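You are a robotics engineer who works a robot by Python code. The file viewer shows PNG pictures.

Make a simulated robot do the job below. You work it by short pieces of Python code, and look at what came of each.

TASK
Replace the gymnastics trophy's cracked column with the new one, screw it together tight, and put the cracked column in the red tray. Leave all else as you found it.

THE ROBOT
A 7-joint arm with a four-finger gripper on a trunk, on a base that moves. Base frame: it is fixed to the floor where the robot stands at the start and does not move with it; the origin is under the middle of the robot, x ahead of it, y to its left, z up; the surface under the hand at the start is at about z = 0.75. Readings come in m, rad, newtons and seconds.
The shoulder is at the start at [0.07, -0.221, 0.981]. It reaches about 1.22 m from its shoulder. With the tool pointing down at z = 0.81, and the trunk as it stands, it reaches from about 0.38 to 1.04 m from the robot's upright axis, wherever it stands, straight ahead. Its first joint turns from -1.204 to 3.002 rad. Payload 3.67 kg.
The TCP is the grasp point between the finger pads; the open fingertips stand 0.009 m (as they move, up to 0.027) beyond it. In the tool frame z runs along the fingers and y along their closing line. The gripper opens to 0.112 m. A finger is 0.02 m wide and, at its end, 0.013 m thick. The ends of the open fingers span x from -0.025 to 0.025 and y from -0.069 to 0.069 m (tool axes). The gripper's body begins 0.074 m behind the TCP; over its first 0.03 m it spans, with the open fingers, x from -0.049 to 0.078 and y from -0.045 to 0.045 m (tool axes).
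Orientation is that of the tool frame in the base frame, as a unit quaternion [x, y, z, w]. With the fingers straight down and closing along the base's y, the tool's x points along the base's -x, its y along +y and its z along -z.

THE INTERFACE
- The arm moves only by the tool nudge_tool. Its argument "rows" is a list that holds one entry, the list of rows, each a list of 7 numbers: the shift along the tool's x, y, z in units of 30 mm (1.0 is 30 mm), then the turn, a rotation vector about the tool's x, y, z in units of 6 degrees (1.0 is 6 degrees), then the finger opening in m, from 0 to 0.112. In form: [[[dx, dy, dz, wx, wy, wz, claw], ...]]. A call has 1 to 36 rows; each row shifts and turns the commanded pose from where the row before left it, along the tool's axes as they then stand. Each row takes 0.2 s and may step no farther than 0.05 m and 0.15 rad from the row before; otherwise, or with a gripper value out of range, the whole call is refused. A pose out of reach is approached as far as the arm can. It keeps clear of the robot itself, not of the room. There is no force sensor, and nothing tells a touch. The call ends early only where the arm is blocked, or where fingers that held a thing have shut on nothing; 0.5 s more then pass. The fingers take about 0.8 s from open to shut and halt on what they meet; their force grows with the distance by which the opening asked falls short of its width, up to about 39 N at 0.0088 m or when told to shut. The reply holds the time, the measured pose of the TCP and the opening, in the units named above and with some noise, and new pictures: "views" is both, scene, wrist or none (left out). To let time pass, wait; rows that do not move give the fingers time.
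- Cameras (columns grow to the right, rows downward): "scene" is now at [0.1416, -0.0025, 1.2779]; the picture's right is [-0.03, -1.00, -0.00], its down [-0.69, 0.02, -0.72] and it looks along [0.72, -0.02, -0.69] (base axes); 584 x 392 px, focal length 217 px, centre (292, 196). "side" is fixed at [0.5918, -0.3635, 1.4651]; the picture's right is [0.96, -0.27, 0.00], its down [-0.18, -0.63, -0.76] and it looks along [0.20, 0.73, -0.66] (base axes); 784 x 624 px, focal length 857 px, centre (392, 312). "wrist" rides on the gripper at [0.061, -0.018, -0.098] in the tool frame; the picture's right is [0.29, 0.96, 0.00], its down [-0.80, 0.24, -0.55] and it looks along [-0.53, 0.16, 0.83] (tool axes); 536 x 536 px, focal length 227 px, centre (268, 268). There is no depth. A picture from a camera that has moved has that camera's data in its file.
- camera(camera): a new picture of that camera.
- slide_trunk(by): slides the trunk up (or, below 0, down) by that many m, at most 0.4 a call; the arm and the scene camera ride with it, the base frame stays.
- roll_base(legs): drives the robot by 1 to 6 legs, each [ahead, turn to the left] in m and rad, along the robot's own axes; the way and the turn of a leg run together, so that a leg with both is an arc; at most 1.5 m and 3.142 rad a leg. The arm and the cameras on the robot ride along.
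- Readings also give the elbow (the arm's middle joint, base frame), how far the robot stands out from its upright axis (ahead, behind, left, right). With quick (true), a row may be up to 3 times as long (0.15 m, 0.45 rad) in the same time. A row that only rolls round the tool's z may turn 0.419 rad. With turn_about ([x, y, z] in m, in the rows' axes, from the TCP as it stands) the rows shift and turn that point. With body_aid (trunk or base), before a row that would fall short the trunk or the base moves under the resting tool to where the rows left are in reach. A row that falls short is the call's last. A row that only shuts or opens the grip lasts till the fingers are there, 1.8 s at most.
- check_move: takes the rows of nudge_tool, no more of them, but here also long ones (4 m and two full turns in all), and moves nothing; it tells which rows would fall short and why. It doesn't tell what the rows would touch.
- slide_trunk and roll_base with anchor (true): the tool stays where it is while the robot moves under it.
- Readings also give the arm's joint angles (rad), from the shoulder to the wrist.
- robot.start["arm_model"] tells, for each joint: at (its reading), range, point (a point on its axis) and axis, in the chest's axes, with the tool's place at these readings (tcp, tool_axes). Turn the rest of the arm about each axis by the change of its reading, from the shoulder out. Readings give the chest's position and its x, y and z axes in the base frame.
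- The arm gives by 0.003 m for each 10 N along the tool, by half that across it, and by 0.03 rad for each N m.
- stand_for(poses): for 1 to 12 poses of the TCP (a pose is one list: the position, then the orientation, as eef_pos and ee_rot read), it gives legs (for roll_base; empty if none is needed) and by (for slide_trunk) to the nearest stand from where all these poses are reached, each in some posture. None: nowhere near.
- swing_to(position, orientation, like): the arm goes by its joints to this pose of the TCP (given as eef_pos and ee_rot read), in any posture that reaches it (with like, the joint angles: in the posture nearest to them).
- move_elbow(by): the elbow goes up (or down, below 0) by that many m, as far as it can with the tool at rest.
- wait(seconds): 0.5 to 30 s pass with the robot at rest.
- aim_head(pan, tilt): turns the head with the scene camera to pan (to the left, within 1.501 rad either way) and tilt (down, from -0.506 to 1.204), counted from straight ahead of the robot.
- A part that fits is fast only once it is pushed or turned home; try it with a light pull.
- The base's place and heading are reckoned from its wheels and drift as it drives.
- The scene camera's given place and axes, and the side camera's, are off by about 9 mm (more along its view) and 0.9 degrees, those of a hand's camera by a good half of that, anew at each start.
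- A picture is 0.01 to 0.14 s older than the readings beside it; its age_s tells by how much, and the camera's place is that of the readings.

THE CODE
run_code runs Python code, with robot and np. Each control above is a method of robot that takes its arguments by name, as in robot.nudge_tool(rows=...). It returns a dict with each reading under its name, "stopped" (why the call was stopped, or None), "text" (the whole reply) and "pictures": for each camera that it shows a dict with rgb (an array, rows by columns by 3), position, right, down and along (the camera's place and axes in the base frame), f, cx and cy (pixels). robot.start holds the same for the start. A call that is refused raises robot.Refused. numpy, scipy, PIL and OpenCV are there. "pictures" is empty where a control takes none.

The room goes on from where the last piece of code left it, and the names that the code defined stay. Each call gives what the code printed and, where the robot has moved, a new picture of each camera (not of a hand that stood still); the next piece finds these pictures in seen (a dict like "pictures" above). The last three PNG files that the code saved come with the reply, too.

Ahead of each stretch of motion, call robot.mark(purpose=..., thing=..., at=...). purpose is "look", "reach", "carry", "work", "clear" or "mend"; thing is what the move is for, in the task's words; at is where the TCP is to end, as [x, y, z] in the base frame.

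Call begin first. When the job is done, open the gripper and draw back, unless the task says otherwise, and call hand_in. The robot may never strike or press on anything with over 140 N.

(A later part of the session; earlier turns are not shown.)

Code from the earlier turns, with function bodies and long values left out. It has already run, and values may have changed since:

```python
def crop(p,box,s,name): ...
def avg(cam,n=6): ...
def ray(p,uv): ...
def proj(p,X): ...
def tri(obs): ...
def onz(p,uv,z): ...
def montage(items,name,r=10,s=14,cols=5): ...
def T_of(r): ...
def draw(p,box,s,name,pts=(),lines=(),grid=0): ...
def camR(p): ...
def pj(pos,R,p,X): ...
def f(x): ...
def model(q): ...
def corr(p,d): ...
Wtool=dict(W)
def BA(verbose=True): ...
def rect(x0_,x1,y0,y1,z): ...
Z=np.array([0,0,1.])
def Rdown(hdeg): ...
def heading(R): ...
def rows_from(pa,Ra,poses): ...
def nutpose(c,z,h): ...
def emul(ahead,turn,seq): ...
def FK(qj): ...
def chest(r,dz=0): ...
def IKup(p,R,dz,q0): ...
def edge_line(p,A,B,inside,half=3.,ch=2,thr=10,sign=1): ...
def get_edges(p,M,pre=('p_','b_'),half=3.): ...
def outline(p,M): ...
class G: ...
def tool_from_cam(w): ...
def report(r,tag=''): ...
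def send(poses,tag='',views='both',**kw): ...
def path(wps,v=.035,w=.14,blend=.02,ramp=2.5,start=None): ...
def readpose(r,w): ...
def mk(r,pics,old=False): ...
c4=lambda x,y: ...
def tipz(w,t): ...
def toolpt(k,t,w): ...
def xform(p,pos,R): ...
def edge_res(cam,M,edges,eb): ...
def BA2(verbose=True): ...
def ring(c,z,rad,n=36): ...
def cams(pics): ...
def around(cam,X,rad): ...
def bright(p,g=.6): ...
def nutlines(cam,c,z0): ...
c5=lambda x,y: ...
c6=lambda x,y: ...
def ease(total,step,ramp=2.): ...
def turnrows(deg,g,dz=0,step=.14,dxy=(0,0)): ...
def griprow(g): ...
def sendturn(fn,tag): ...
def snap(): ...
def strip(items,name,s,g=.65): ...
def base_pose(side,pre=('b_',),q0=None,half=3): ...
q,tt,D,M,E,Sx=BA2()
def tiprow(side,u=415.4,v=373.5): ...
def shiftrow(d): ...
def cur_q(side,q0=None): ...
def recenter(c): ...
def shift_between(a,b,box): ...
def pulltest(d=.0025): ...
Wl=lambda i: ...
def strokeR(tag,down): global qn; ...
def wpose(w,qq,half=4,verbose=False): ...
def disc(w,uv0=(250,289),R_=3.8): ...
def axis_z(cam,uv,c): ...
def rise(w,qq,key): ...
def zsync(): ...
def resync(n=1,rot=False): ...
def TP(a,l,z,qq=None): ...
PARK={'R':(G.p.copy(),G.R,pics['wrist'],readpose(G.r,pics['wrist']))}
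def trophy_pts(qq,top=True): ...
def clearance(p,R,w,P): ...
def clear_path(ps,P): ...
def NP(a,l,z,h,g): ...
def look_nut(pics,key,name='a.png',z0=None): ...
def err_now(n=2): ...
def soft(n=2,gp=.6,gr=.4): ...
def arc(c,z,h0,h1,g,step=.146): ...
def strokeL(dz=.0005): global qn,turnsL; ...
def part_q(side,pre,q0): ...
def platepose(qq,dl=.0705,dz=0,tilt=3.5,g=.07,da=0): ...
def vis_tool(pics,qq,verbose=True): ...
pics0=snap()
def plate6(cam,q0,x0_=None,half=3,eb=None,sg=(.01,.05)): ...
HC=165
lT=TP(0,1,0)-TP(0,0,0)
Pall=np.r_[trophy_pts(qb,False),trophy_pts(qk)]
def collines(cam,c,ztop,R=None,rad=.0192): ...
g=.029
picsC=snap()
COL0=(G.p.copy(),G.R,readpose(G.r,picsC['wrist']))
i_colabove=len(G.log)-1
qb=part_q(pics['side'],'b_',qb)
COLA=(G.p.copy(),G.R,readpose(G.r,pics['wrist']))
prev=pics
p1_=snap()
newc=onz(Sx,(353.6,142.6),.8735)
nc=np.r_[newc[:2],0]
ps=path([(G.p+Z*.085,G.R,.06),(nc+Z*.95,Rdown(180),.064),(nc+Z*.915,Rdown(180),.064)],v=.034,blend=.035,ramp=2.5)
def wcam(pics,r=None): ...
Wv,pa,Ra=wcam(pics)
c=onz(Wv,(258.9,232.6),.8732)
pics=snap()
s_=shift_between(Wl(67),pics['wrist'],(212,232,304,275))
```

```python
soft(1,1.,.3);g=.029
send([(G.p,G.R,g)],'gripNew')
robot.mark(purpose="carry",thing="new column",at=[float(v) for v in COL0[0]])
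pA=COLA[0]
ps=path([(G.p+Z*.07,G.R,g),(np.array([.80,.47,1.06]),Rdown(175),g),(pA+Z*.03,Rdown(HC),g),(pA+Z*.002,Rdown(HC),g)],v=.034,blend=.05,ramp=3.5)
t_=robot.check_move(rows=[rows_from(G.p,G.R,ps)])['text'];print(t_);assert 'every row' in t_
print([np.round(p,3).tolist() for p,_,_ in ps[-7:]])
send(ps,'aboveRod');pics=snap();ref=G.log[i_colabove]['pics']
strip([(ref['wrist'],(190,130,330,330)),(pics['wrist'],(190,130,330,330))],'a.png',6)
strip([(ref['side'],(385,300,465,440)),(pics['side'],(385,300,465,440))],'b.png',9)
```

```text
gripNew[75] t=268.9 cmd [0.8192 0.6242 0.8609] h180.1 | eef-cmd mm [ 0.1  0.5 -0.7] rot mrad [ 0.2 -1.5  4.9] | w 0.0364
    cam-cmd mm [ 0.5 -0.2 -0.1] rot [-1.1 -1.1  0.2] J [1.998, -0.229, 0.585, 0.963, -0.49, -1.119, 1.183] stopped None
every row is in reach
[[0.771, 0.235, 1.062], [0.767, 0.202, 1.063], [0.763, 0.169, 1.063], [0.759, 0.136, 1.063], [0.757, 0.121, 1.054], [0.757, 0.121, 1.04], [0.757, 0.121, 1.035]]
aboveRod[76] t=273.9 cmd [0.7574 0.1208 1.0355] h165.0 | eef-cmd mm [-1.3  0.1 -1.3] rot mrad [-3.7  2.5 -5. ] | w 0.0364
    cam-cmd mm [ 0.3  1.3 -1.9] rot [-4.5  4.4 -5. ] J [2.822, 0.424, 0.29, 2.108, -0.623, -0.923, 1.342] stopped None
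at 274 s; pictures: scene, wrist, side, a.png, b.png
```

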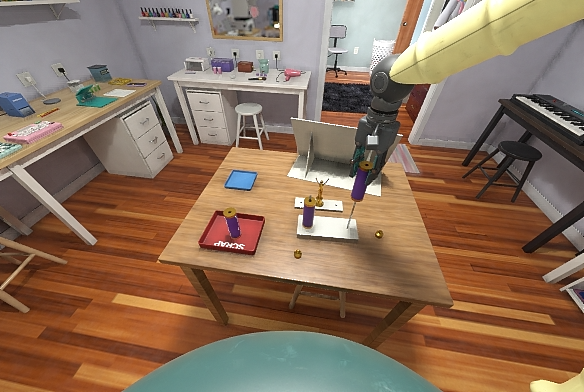

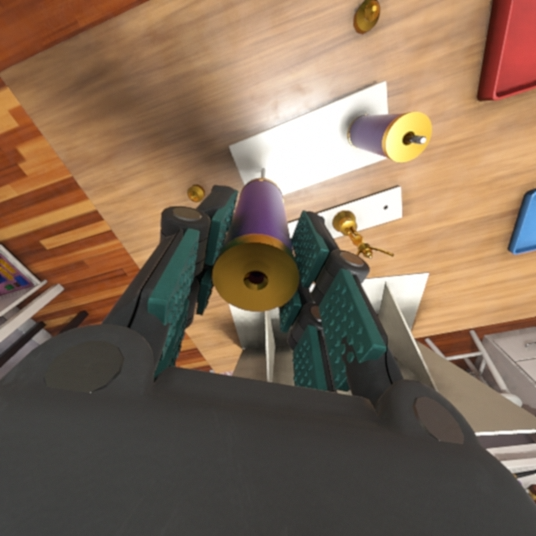

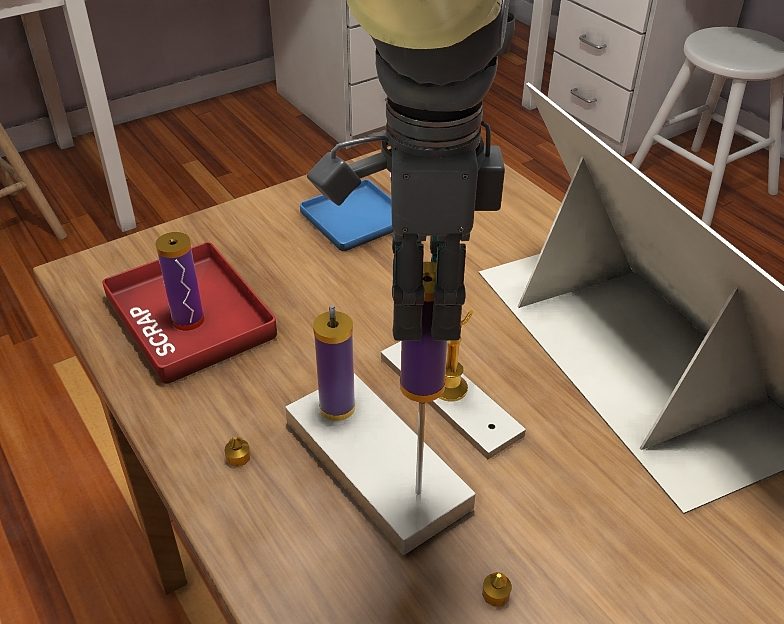

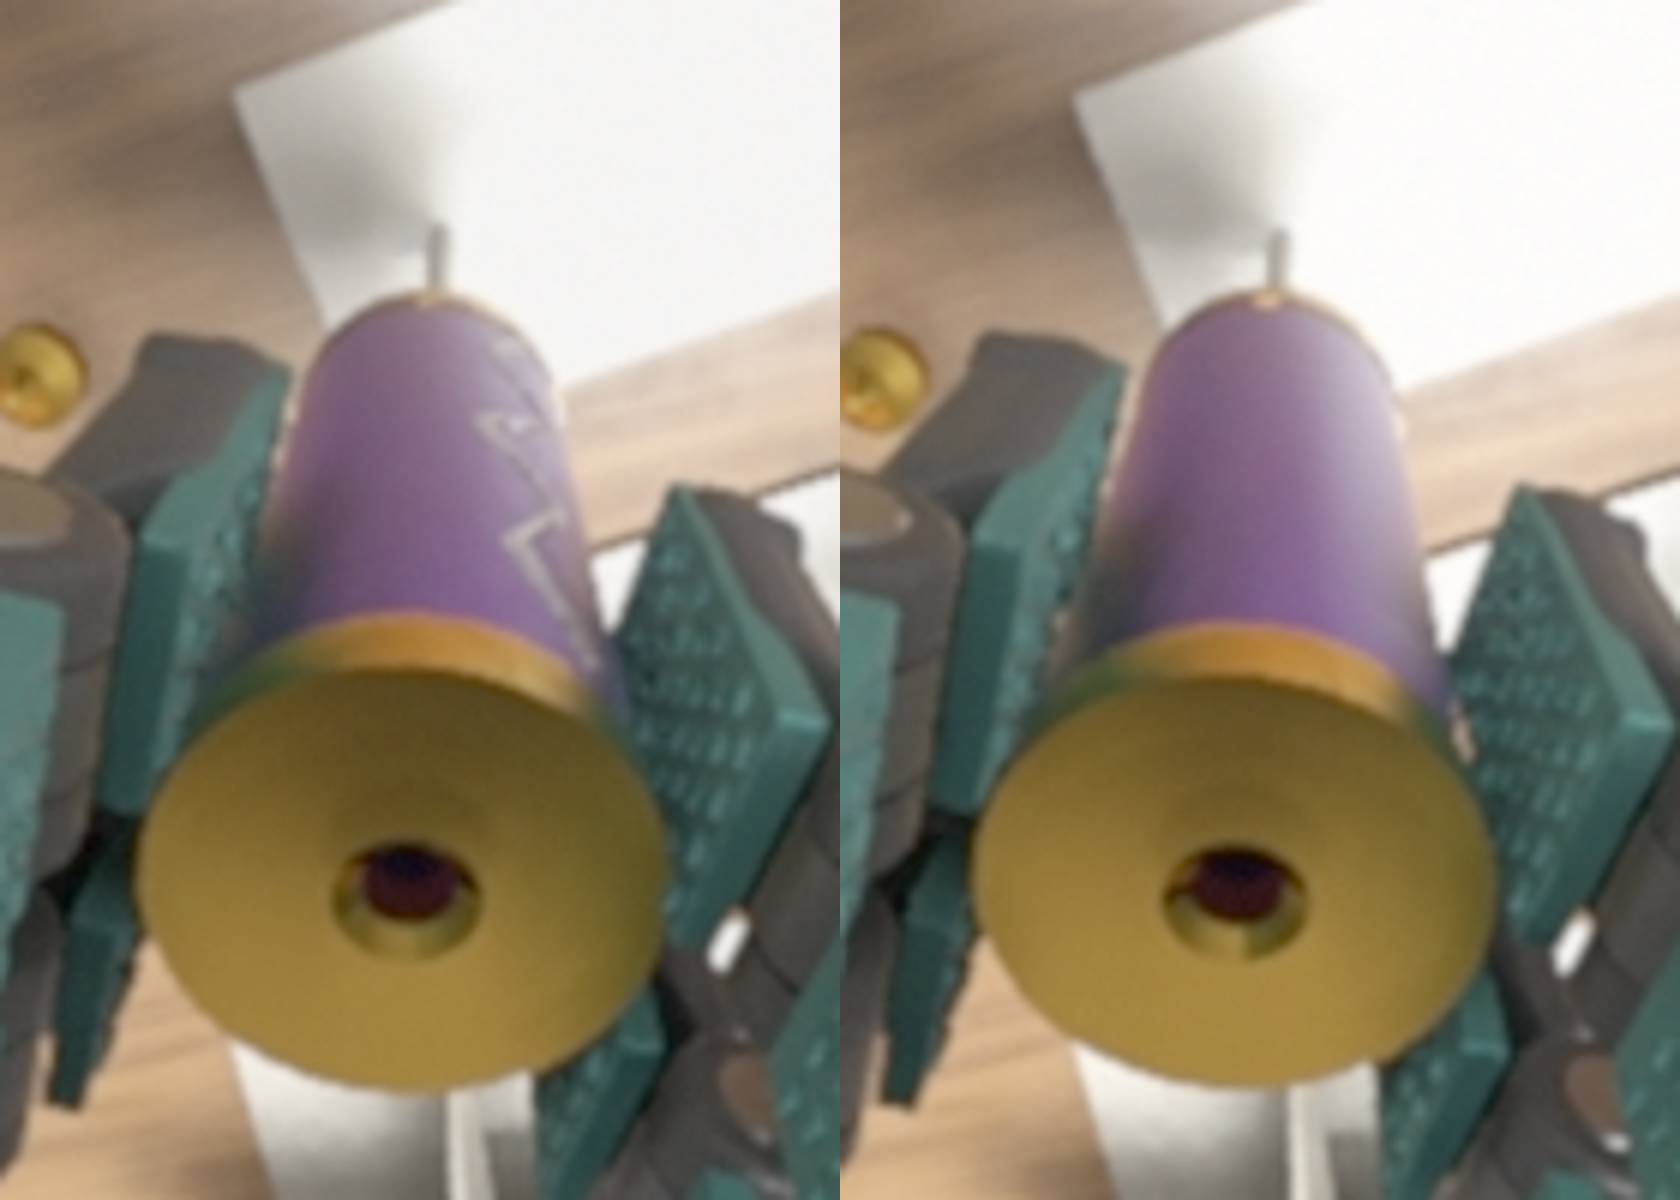

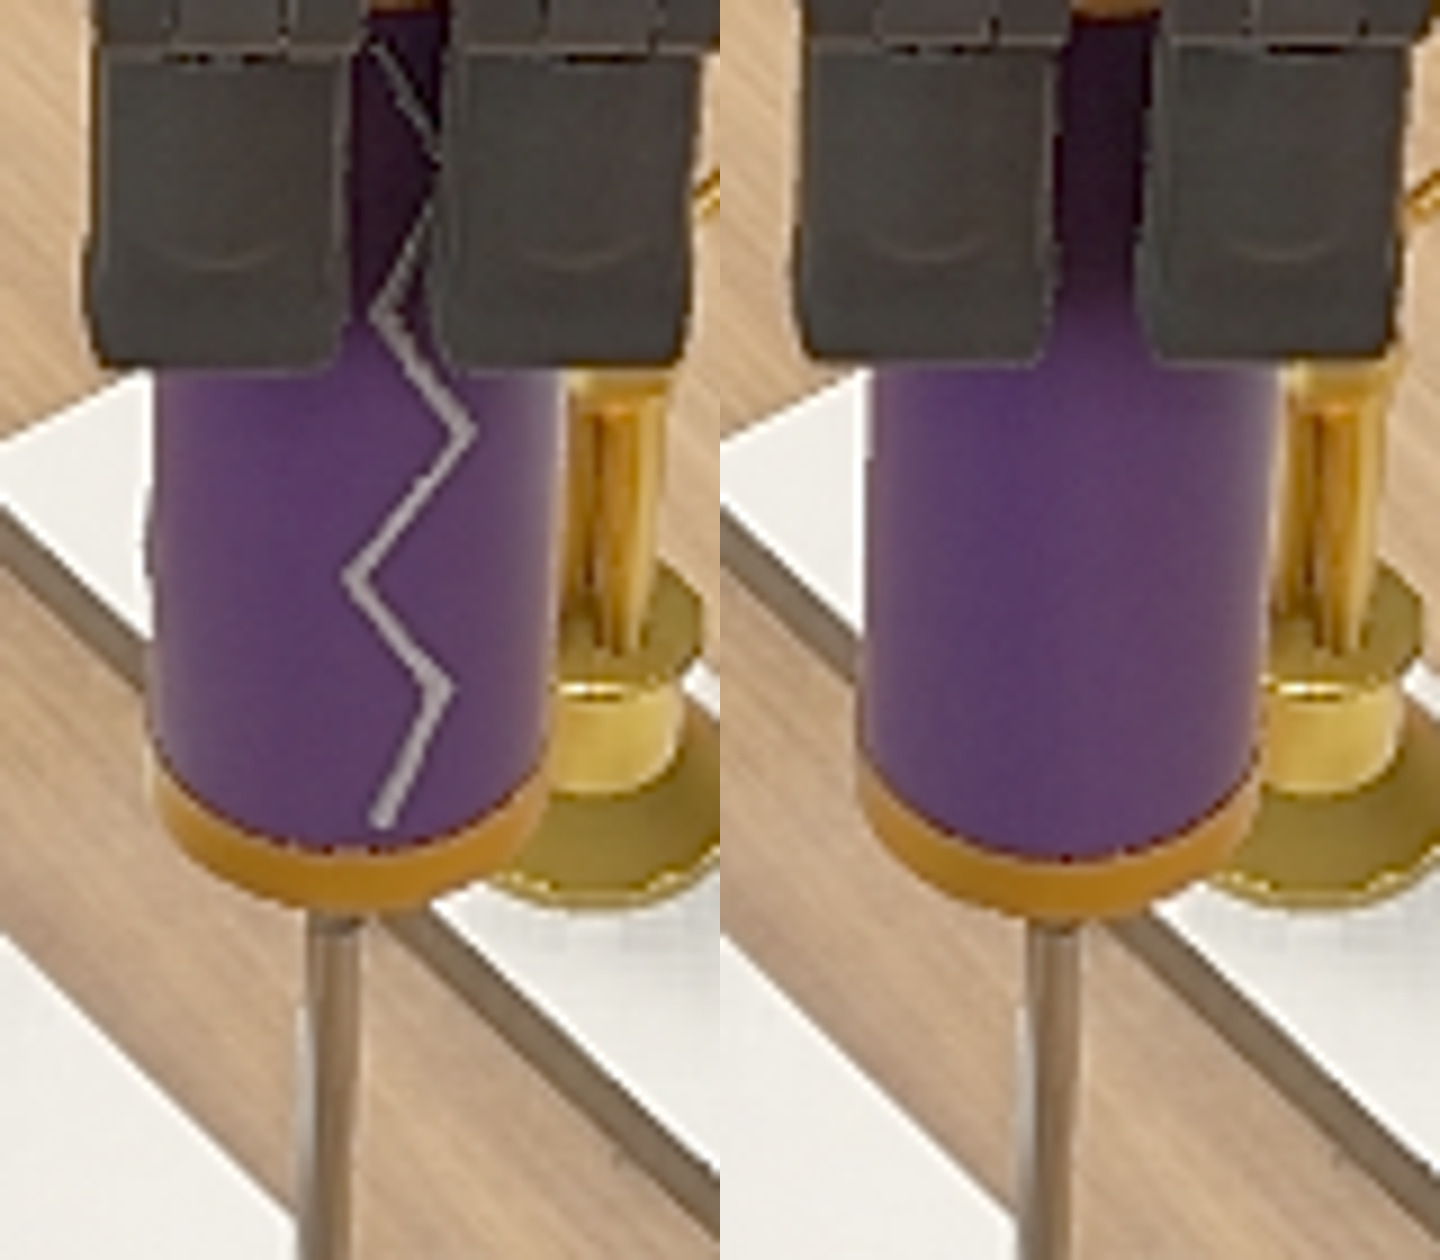

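```python
print(proj(Sx,TP(0,-.07,.926,qb)));prev=pics
send(path([(G.p-Z*.014,G.R,g)],v=.003,ramp=1),'enter');pics=snap()
print(shift_between(prev['side'],pics['side'],(396,300,455,345)))
strip([(prev['side'],(385,300,465,440)),(pics['side'],(385,300,465,440))],'b.png',9)
print('in hand',shift_between(prev['wrist'],pics['wrist'],(218,240,296,305)));qb=part_q(pics['side'],'b_',qb)
```

```text
[422.6557 386.5202]
enter[77] t=275.4 cmd [0.7574 0.1208 1.0215] h165.0 | eef-cmd mm [-0.2 -0.6 -1. ] rot mrad [-3.4  4.5 -5. ] | w 0.0364
    cam-cmd mm [-0.2  0.8 -1.1] rot [-4.7  3.3 -4.9] J [2.805, 0.417, 0.279, 2.115, -0.632, -0.894, 1.346] stopped None
[-5.49  8.88]
in hand [0.02 0.03]
b_ shift [ 4.86 -2.93 20.82] 4 0.19
at 275 s; pictures: scene, wrist, side, b.png
```

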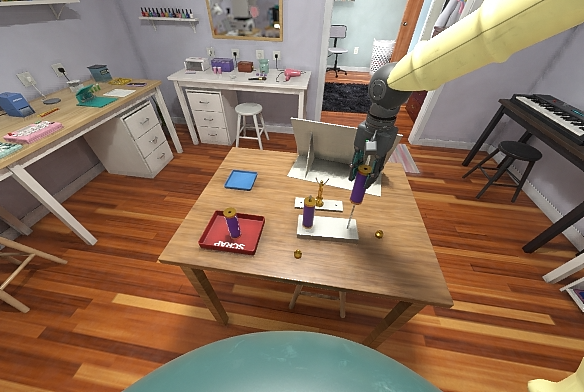

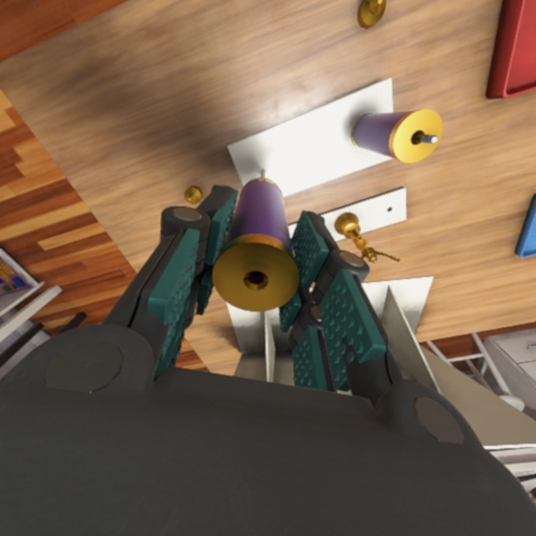

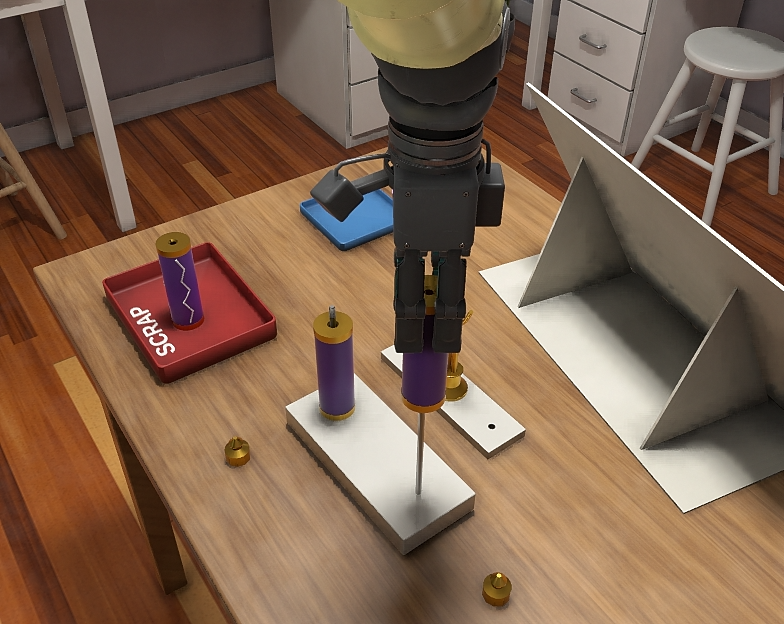

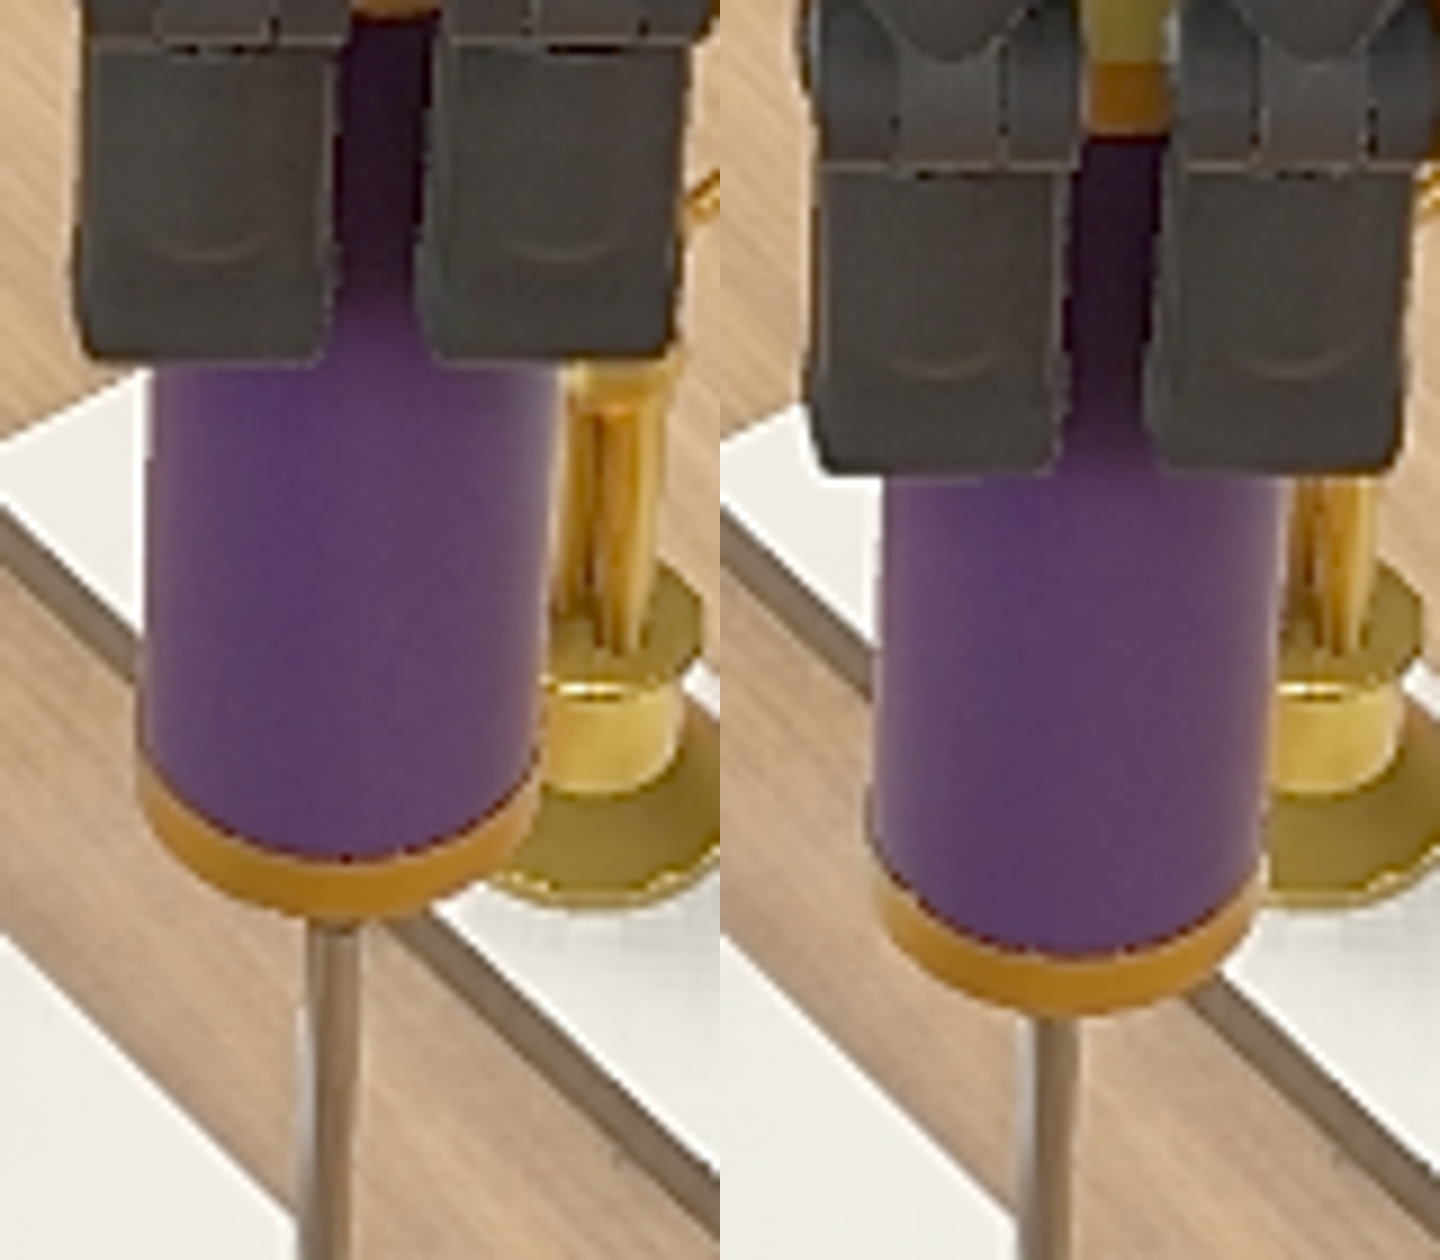

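```python
prev=pics;xy=G.p[:2]+np.array([-.0004,0])
ps=path([(np.r_[xy,.918],G.R,g)],v=.013,ramp=2.5);ps+=path([(np.r_[xy,.899],G.R,g)],v=.004,ramp=1,start=ps[-1])
send(ps,'slide');pics=snap()
print('in hand',shift_between(prev['wrist'],pics['wrist'],(218,240,296,270)));qb=part_q(pics['side'],'b_',qb)
strip([(picsC['wrist'],(190,160,330,330)),(pics['wrist'],(190,160,330,330))],'a.png',6)
```

```text
slide[78] t=279.3 cmd [0.757  0.1208 0.899 ] h165.0 | eef-cmd mm [-0.2 -1.  -0.2] rot mrad [ 1.7 -2.2 -3. ] | w 0.0364
    cam-cmd mm [-0.3  1.4 -0.6] rot [-1.7 -3.8 -4.6] J [2.628, 0.347, 0.213, 2.175, -0.737, -0.628, 1.421] stopped None
in hand [0.21 0.4 ]
b_ shift [ 4.86 -2.94 20.92] 4 0.18
at 279 s; pictures: scene, wrist, side, a.png
```

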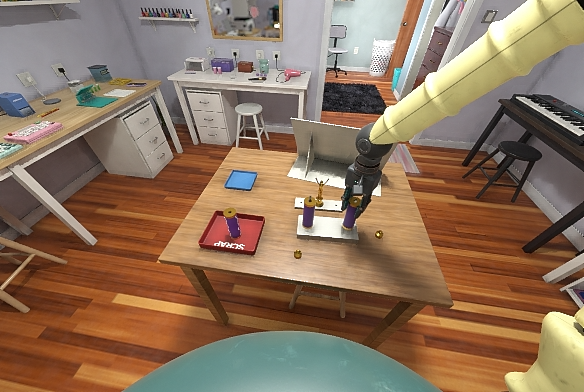

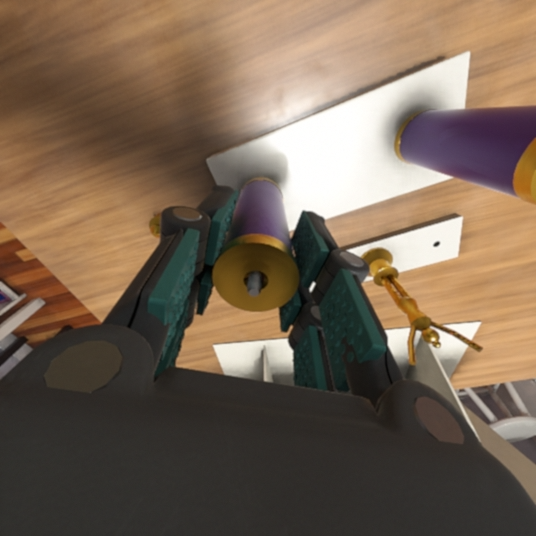

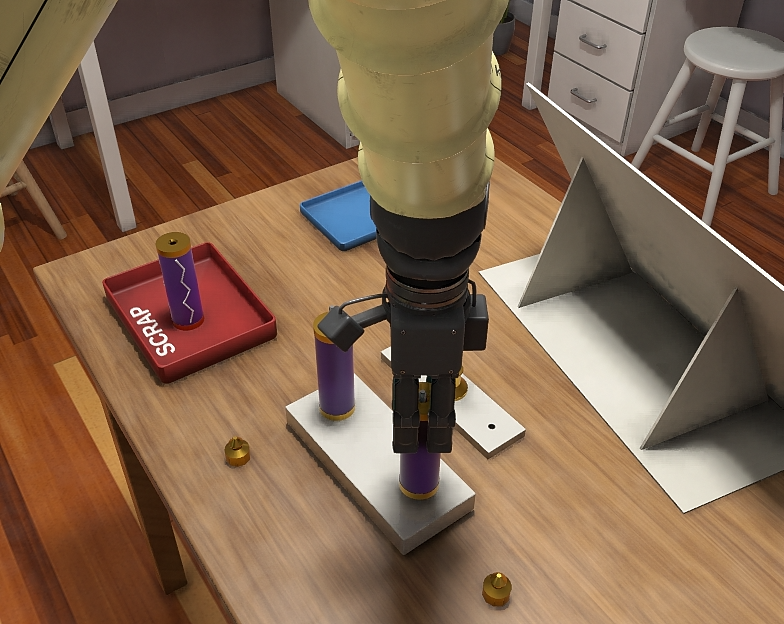

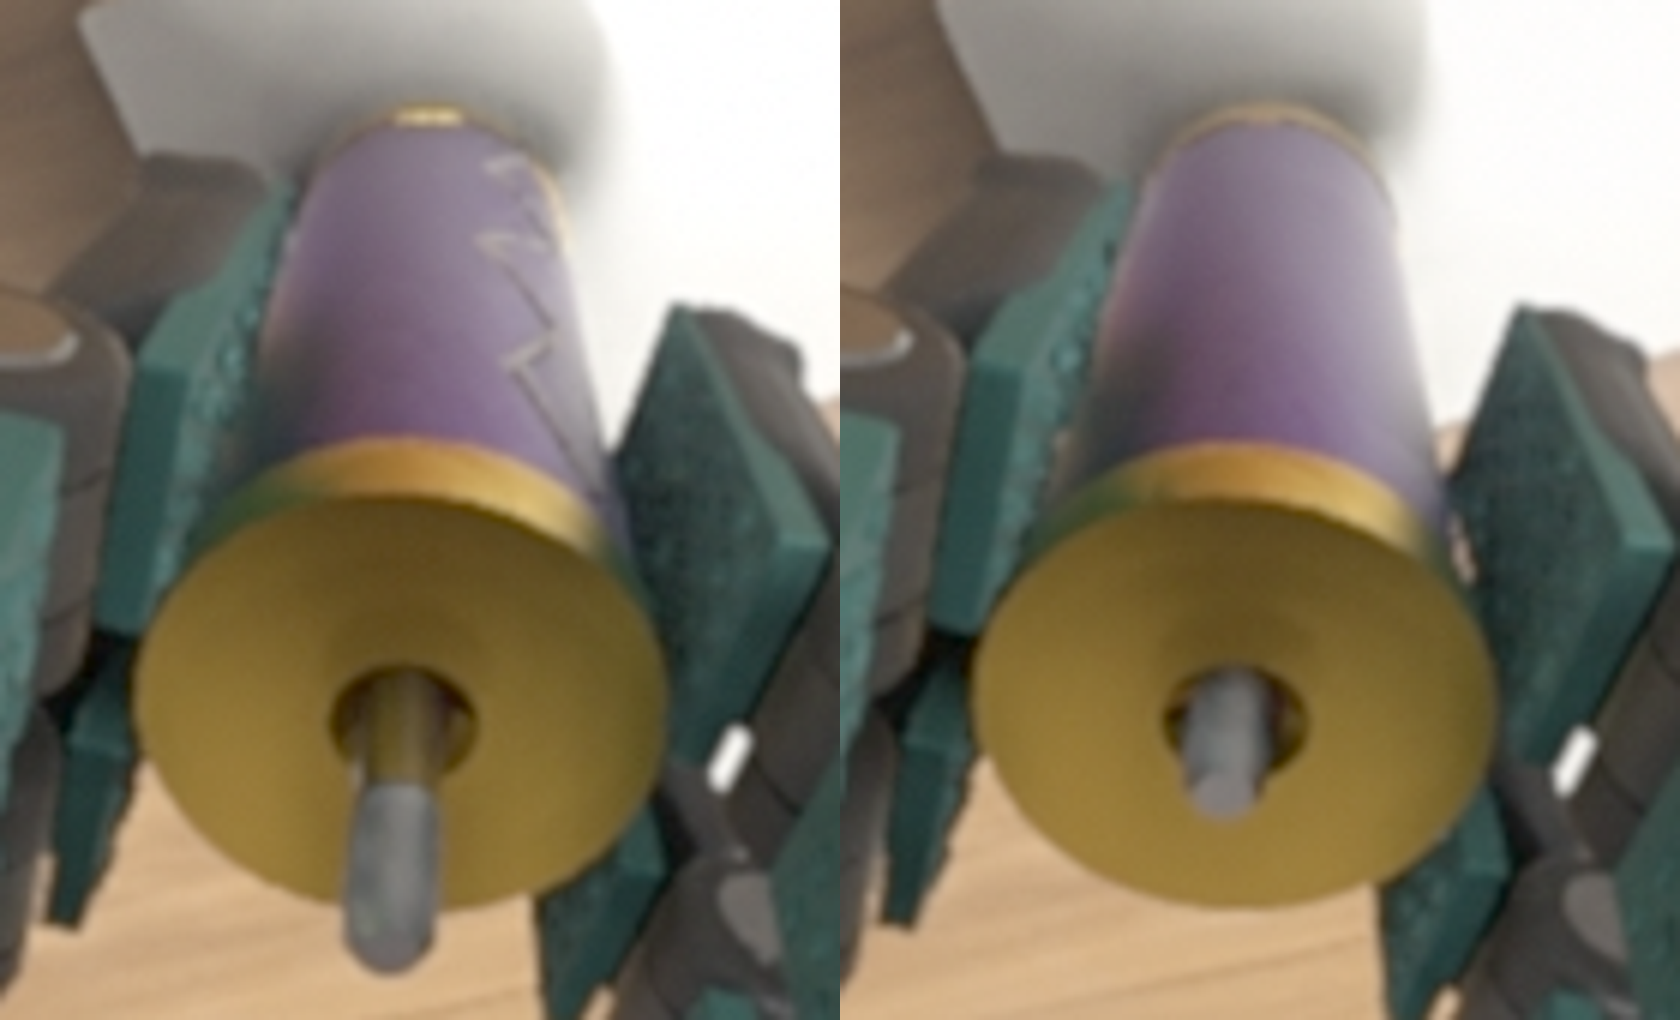

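```python
send(path([(np.r_[xy,.8815],G.R,g)],v=.004,ramp=1.5),'seat')
robot.mark(purpose="clear",thing="new column",at=[float(xy[0]),float(xy[1]),.99])
send([(G.p,G.R,.058)],'open');pics=snap();qb=part_q(pics['side'],'b_',qb)
strip([(Wl(67),(190,160,330,330)),(pics['wrist'],(190,160,330,330))],'a.png',6)
strip([(G.log[67]['pics']['side'],(385,420,465,540)),(pics['side'],(385,420,465,540))],'b.png',9)
```

```text
seat[79] t=280.7 cmd [0.757  0.1208 0.8815] h165.0 | eef-cmd mm [-0.1 -0.8  1.9] rot mrad [ 0.   0.  -1.1] | w 0.0364
    cam-cmd mm [-0.1  0.9  2.2] rot [-2.4 -0.3 -4.7] J [2.602, 0.346, 0.209, 2.173, -0.759, -0.607, 1.436] stopped None
open[80] t=281.4 cmd [0.757  0.1208 0.8815] h165.0 | eef-cmd mm [ 0.2 -0.4 -1.1] rot mrad [ 0.   0.  -1.1] | w 0.0573
    cam-cmd mm [ 0.8  0.6 -0.3] rot [-2.3 -1.6 -2.5] J [2.599, 0.342, 0.208, 2.175, -0.761, -0.6, 1.438] stopped None
b_ shift [ 4.86 -2.94 20.91] 4 0.19
at 281 s; pictures: scene, wrist, side, a.png, b.png
```

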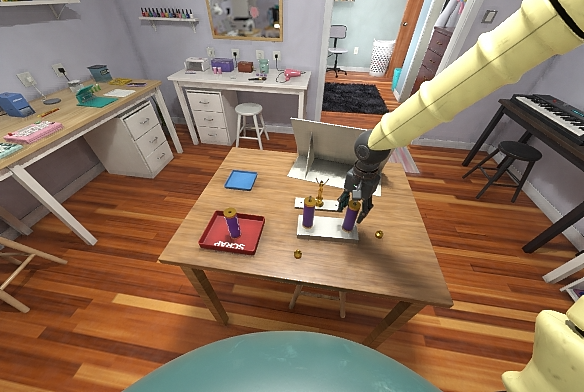

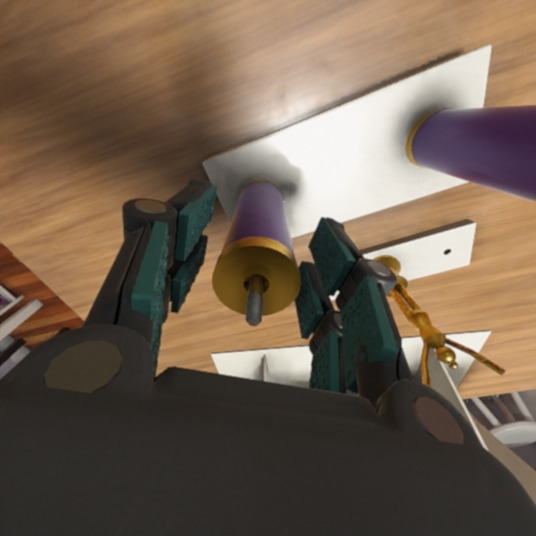

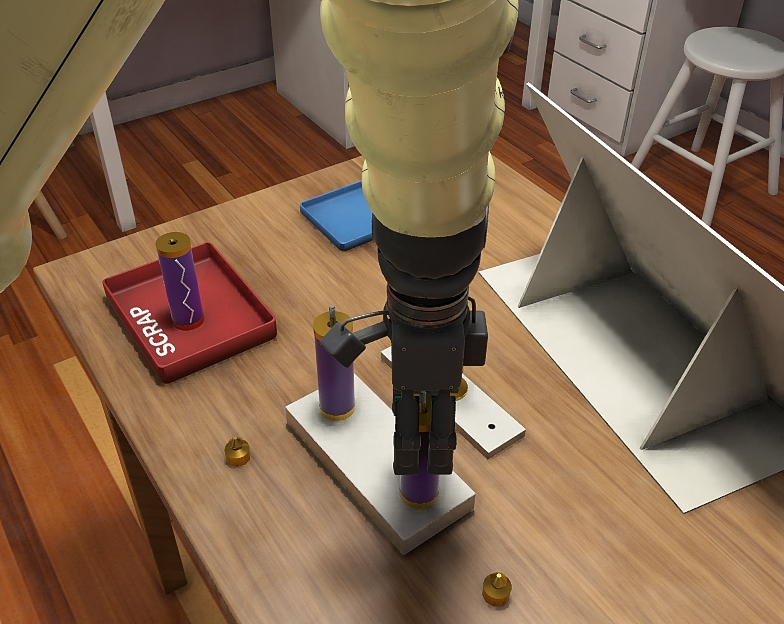

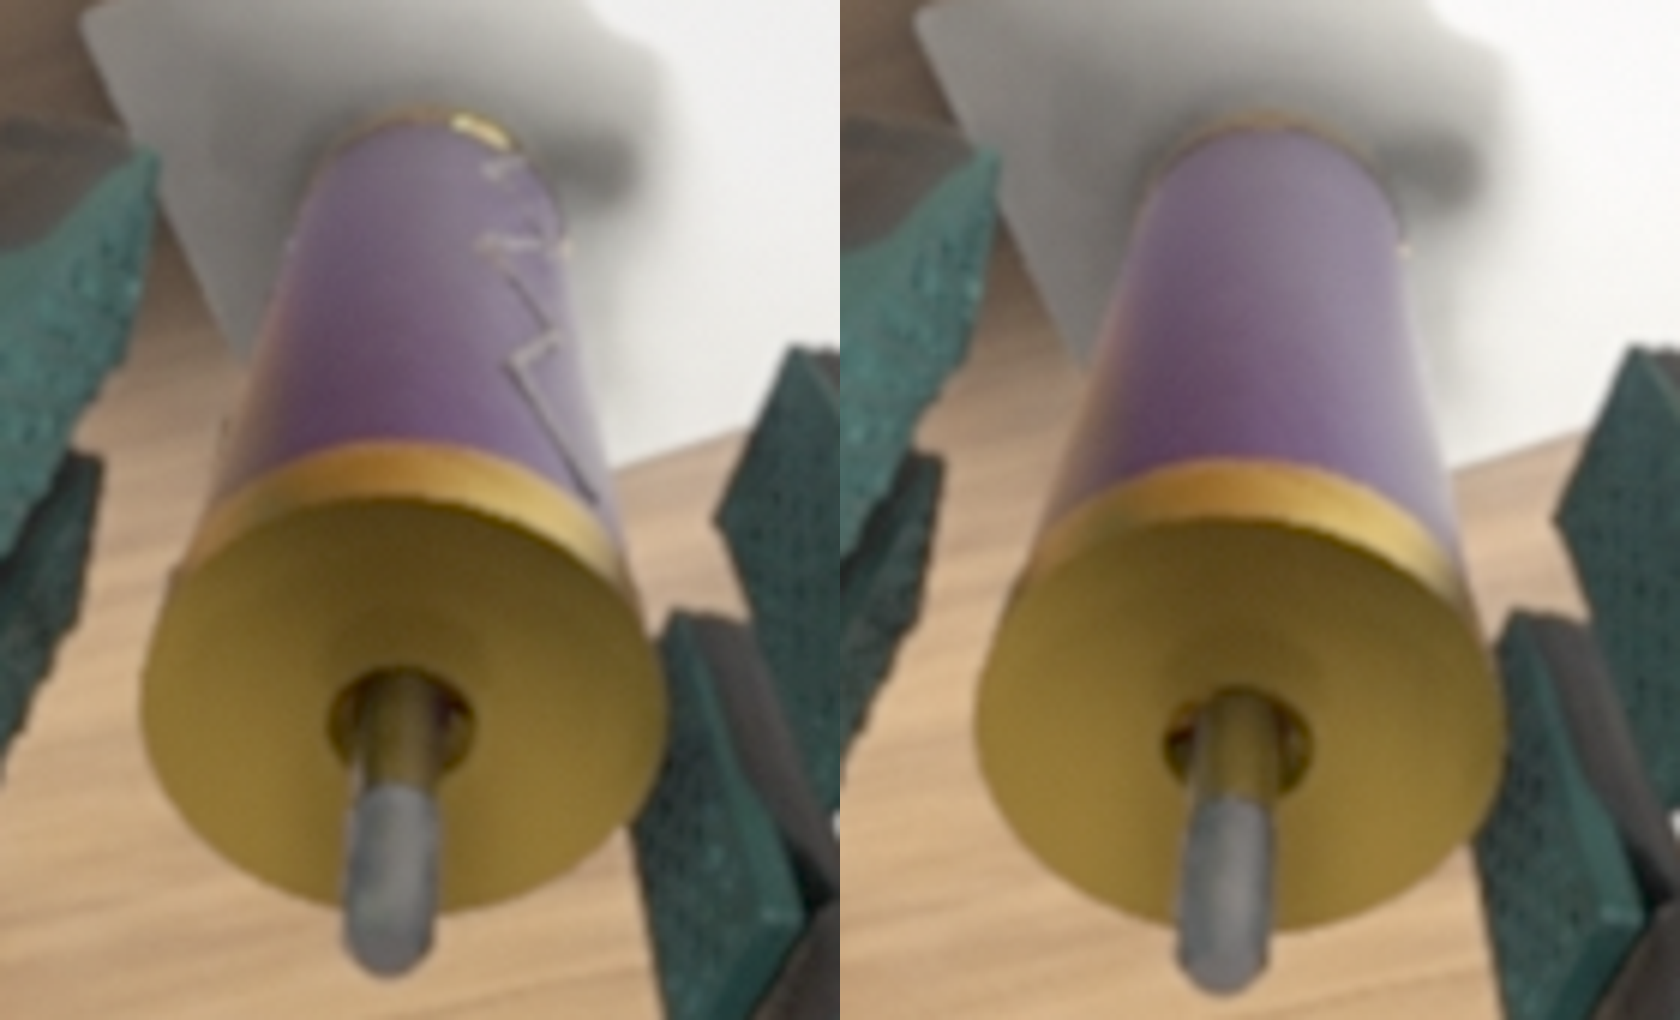

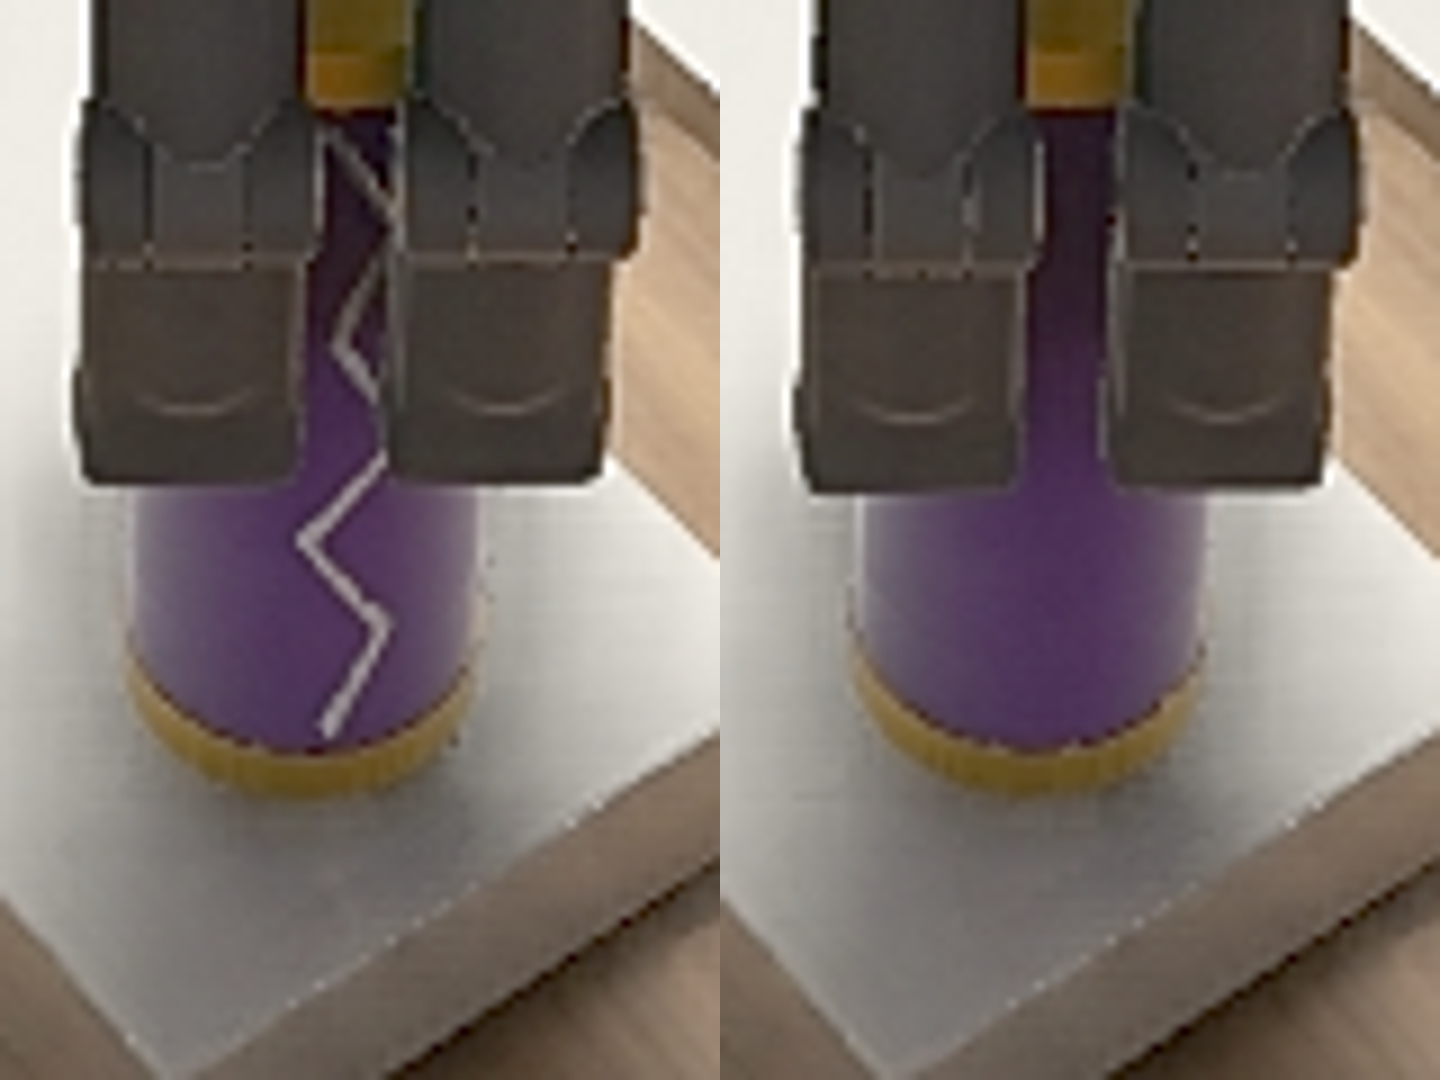

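```python
soft(1,.6,.3)
pP,RP=PARK['P'][0],PARK['P'][1];pP=pP+np.array([0,.0003,.0003])
robot.mark(purpose="reach",thing="trophy's top plate with the figure",at=[float(v) for v in pP])
ps=path([(G.p+Z*.11,Rdown(160),.06),(pP+Z*.195+lT*.014,Rdown(120),.068),(pP+Z*.05+lT*.008,RP,.07),(pP+Z*.02+lT*.003,RP,.07)],v=.034,blend=.045)
ps+=path([(pP,RP,.07)],v=.007,ramp=1.5,start=ps[-1])
rods=np.array([np.r_[TP(0,l,z,qb),.003] for l in(-.07,.07) for z in(.90,.908,.916)])
clear_path(ps,np.r_[Pall,rods])
send(ps,'atPlate2');pics=snap()
for b in((200,305,262,372),(225,185,315,262)):print(shift_between(PARK['P'][2],pics['wrist'],b),shift_between(pics0['wrist'],pics['wrist'],b))
strip([(PARK['P'][2],(180,160,340,380)),(pics['wrist'],(180,160,340,380))],'a.png',5)
qb=part_q(pics['side'],'b_',qb)
```

```text
clearance [(11, 'f-'), (11, 'f-'), (26, 'f+'), (34, 'f-'), (40, 'f-'), (41, 'f-'), (45, 'f-'), (57, 'f-'), (44, 'f-'), (54, 'f-'), (60, 'f+'), (50, 'f-'), (42, 'f-'), (43, 'f-'), (45, 'f-'), (21, 'box'), (7, 'box'), (7, 'box'), (6, 'box'), (6, 'box'), (5, 'box'), (5, 'box'), (5, 'box')]
atPlate2[81] t=286.4 cmd [0.8118 0.3257 0.7772] h111.3 | eef-cmd mm [ 1.4 -1.5 -0.4] rot mrad [2.8 3.6 7.2] | w 0.0699
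    cam-cmd mm [ 1.7 -0.6 -0.5] rot [2.6 2.9 3.4] J [2.278, -0.106, 0.215, 1.737, -0.274, -0.578, 2.15] stopped None
[-2.1   0.43] [-1.98 -0.35]
[-0.89  0.11] [-10.29 -12.62]
b_ shift [ 4.96 -3.06 20.18] 4 0.22
at 286 s; pictures: scene, wrist, side, a.png
```

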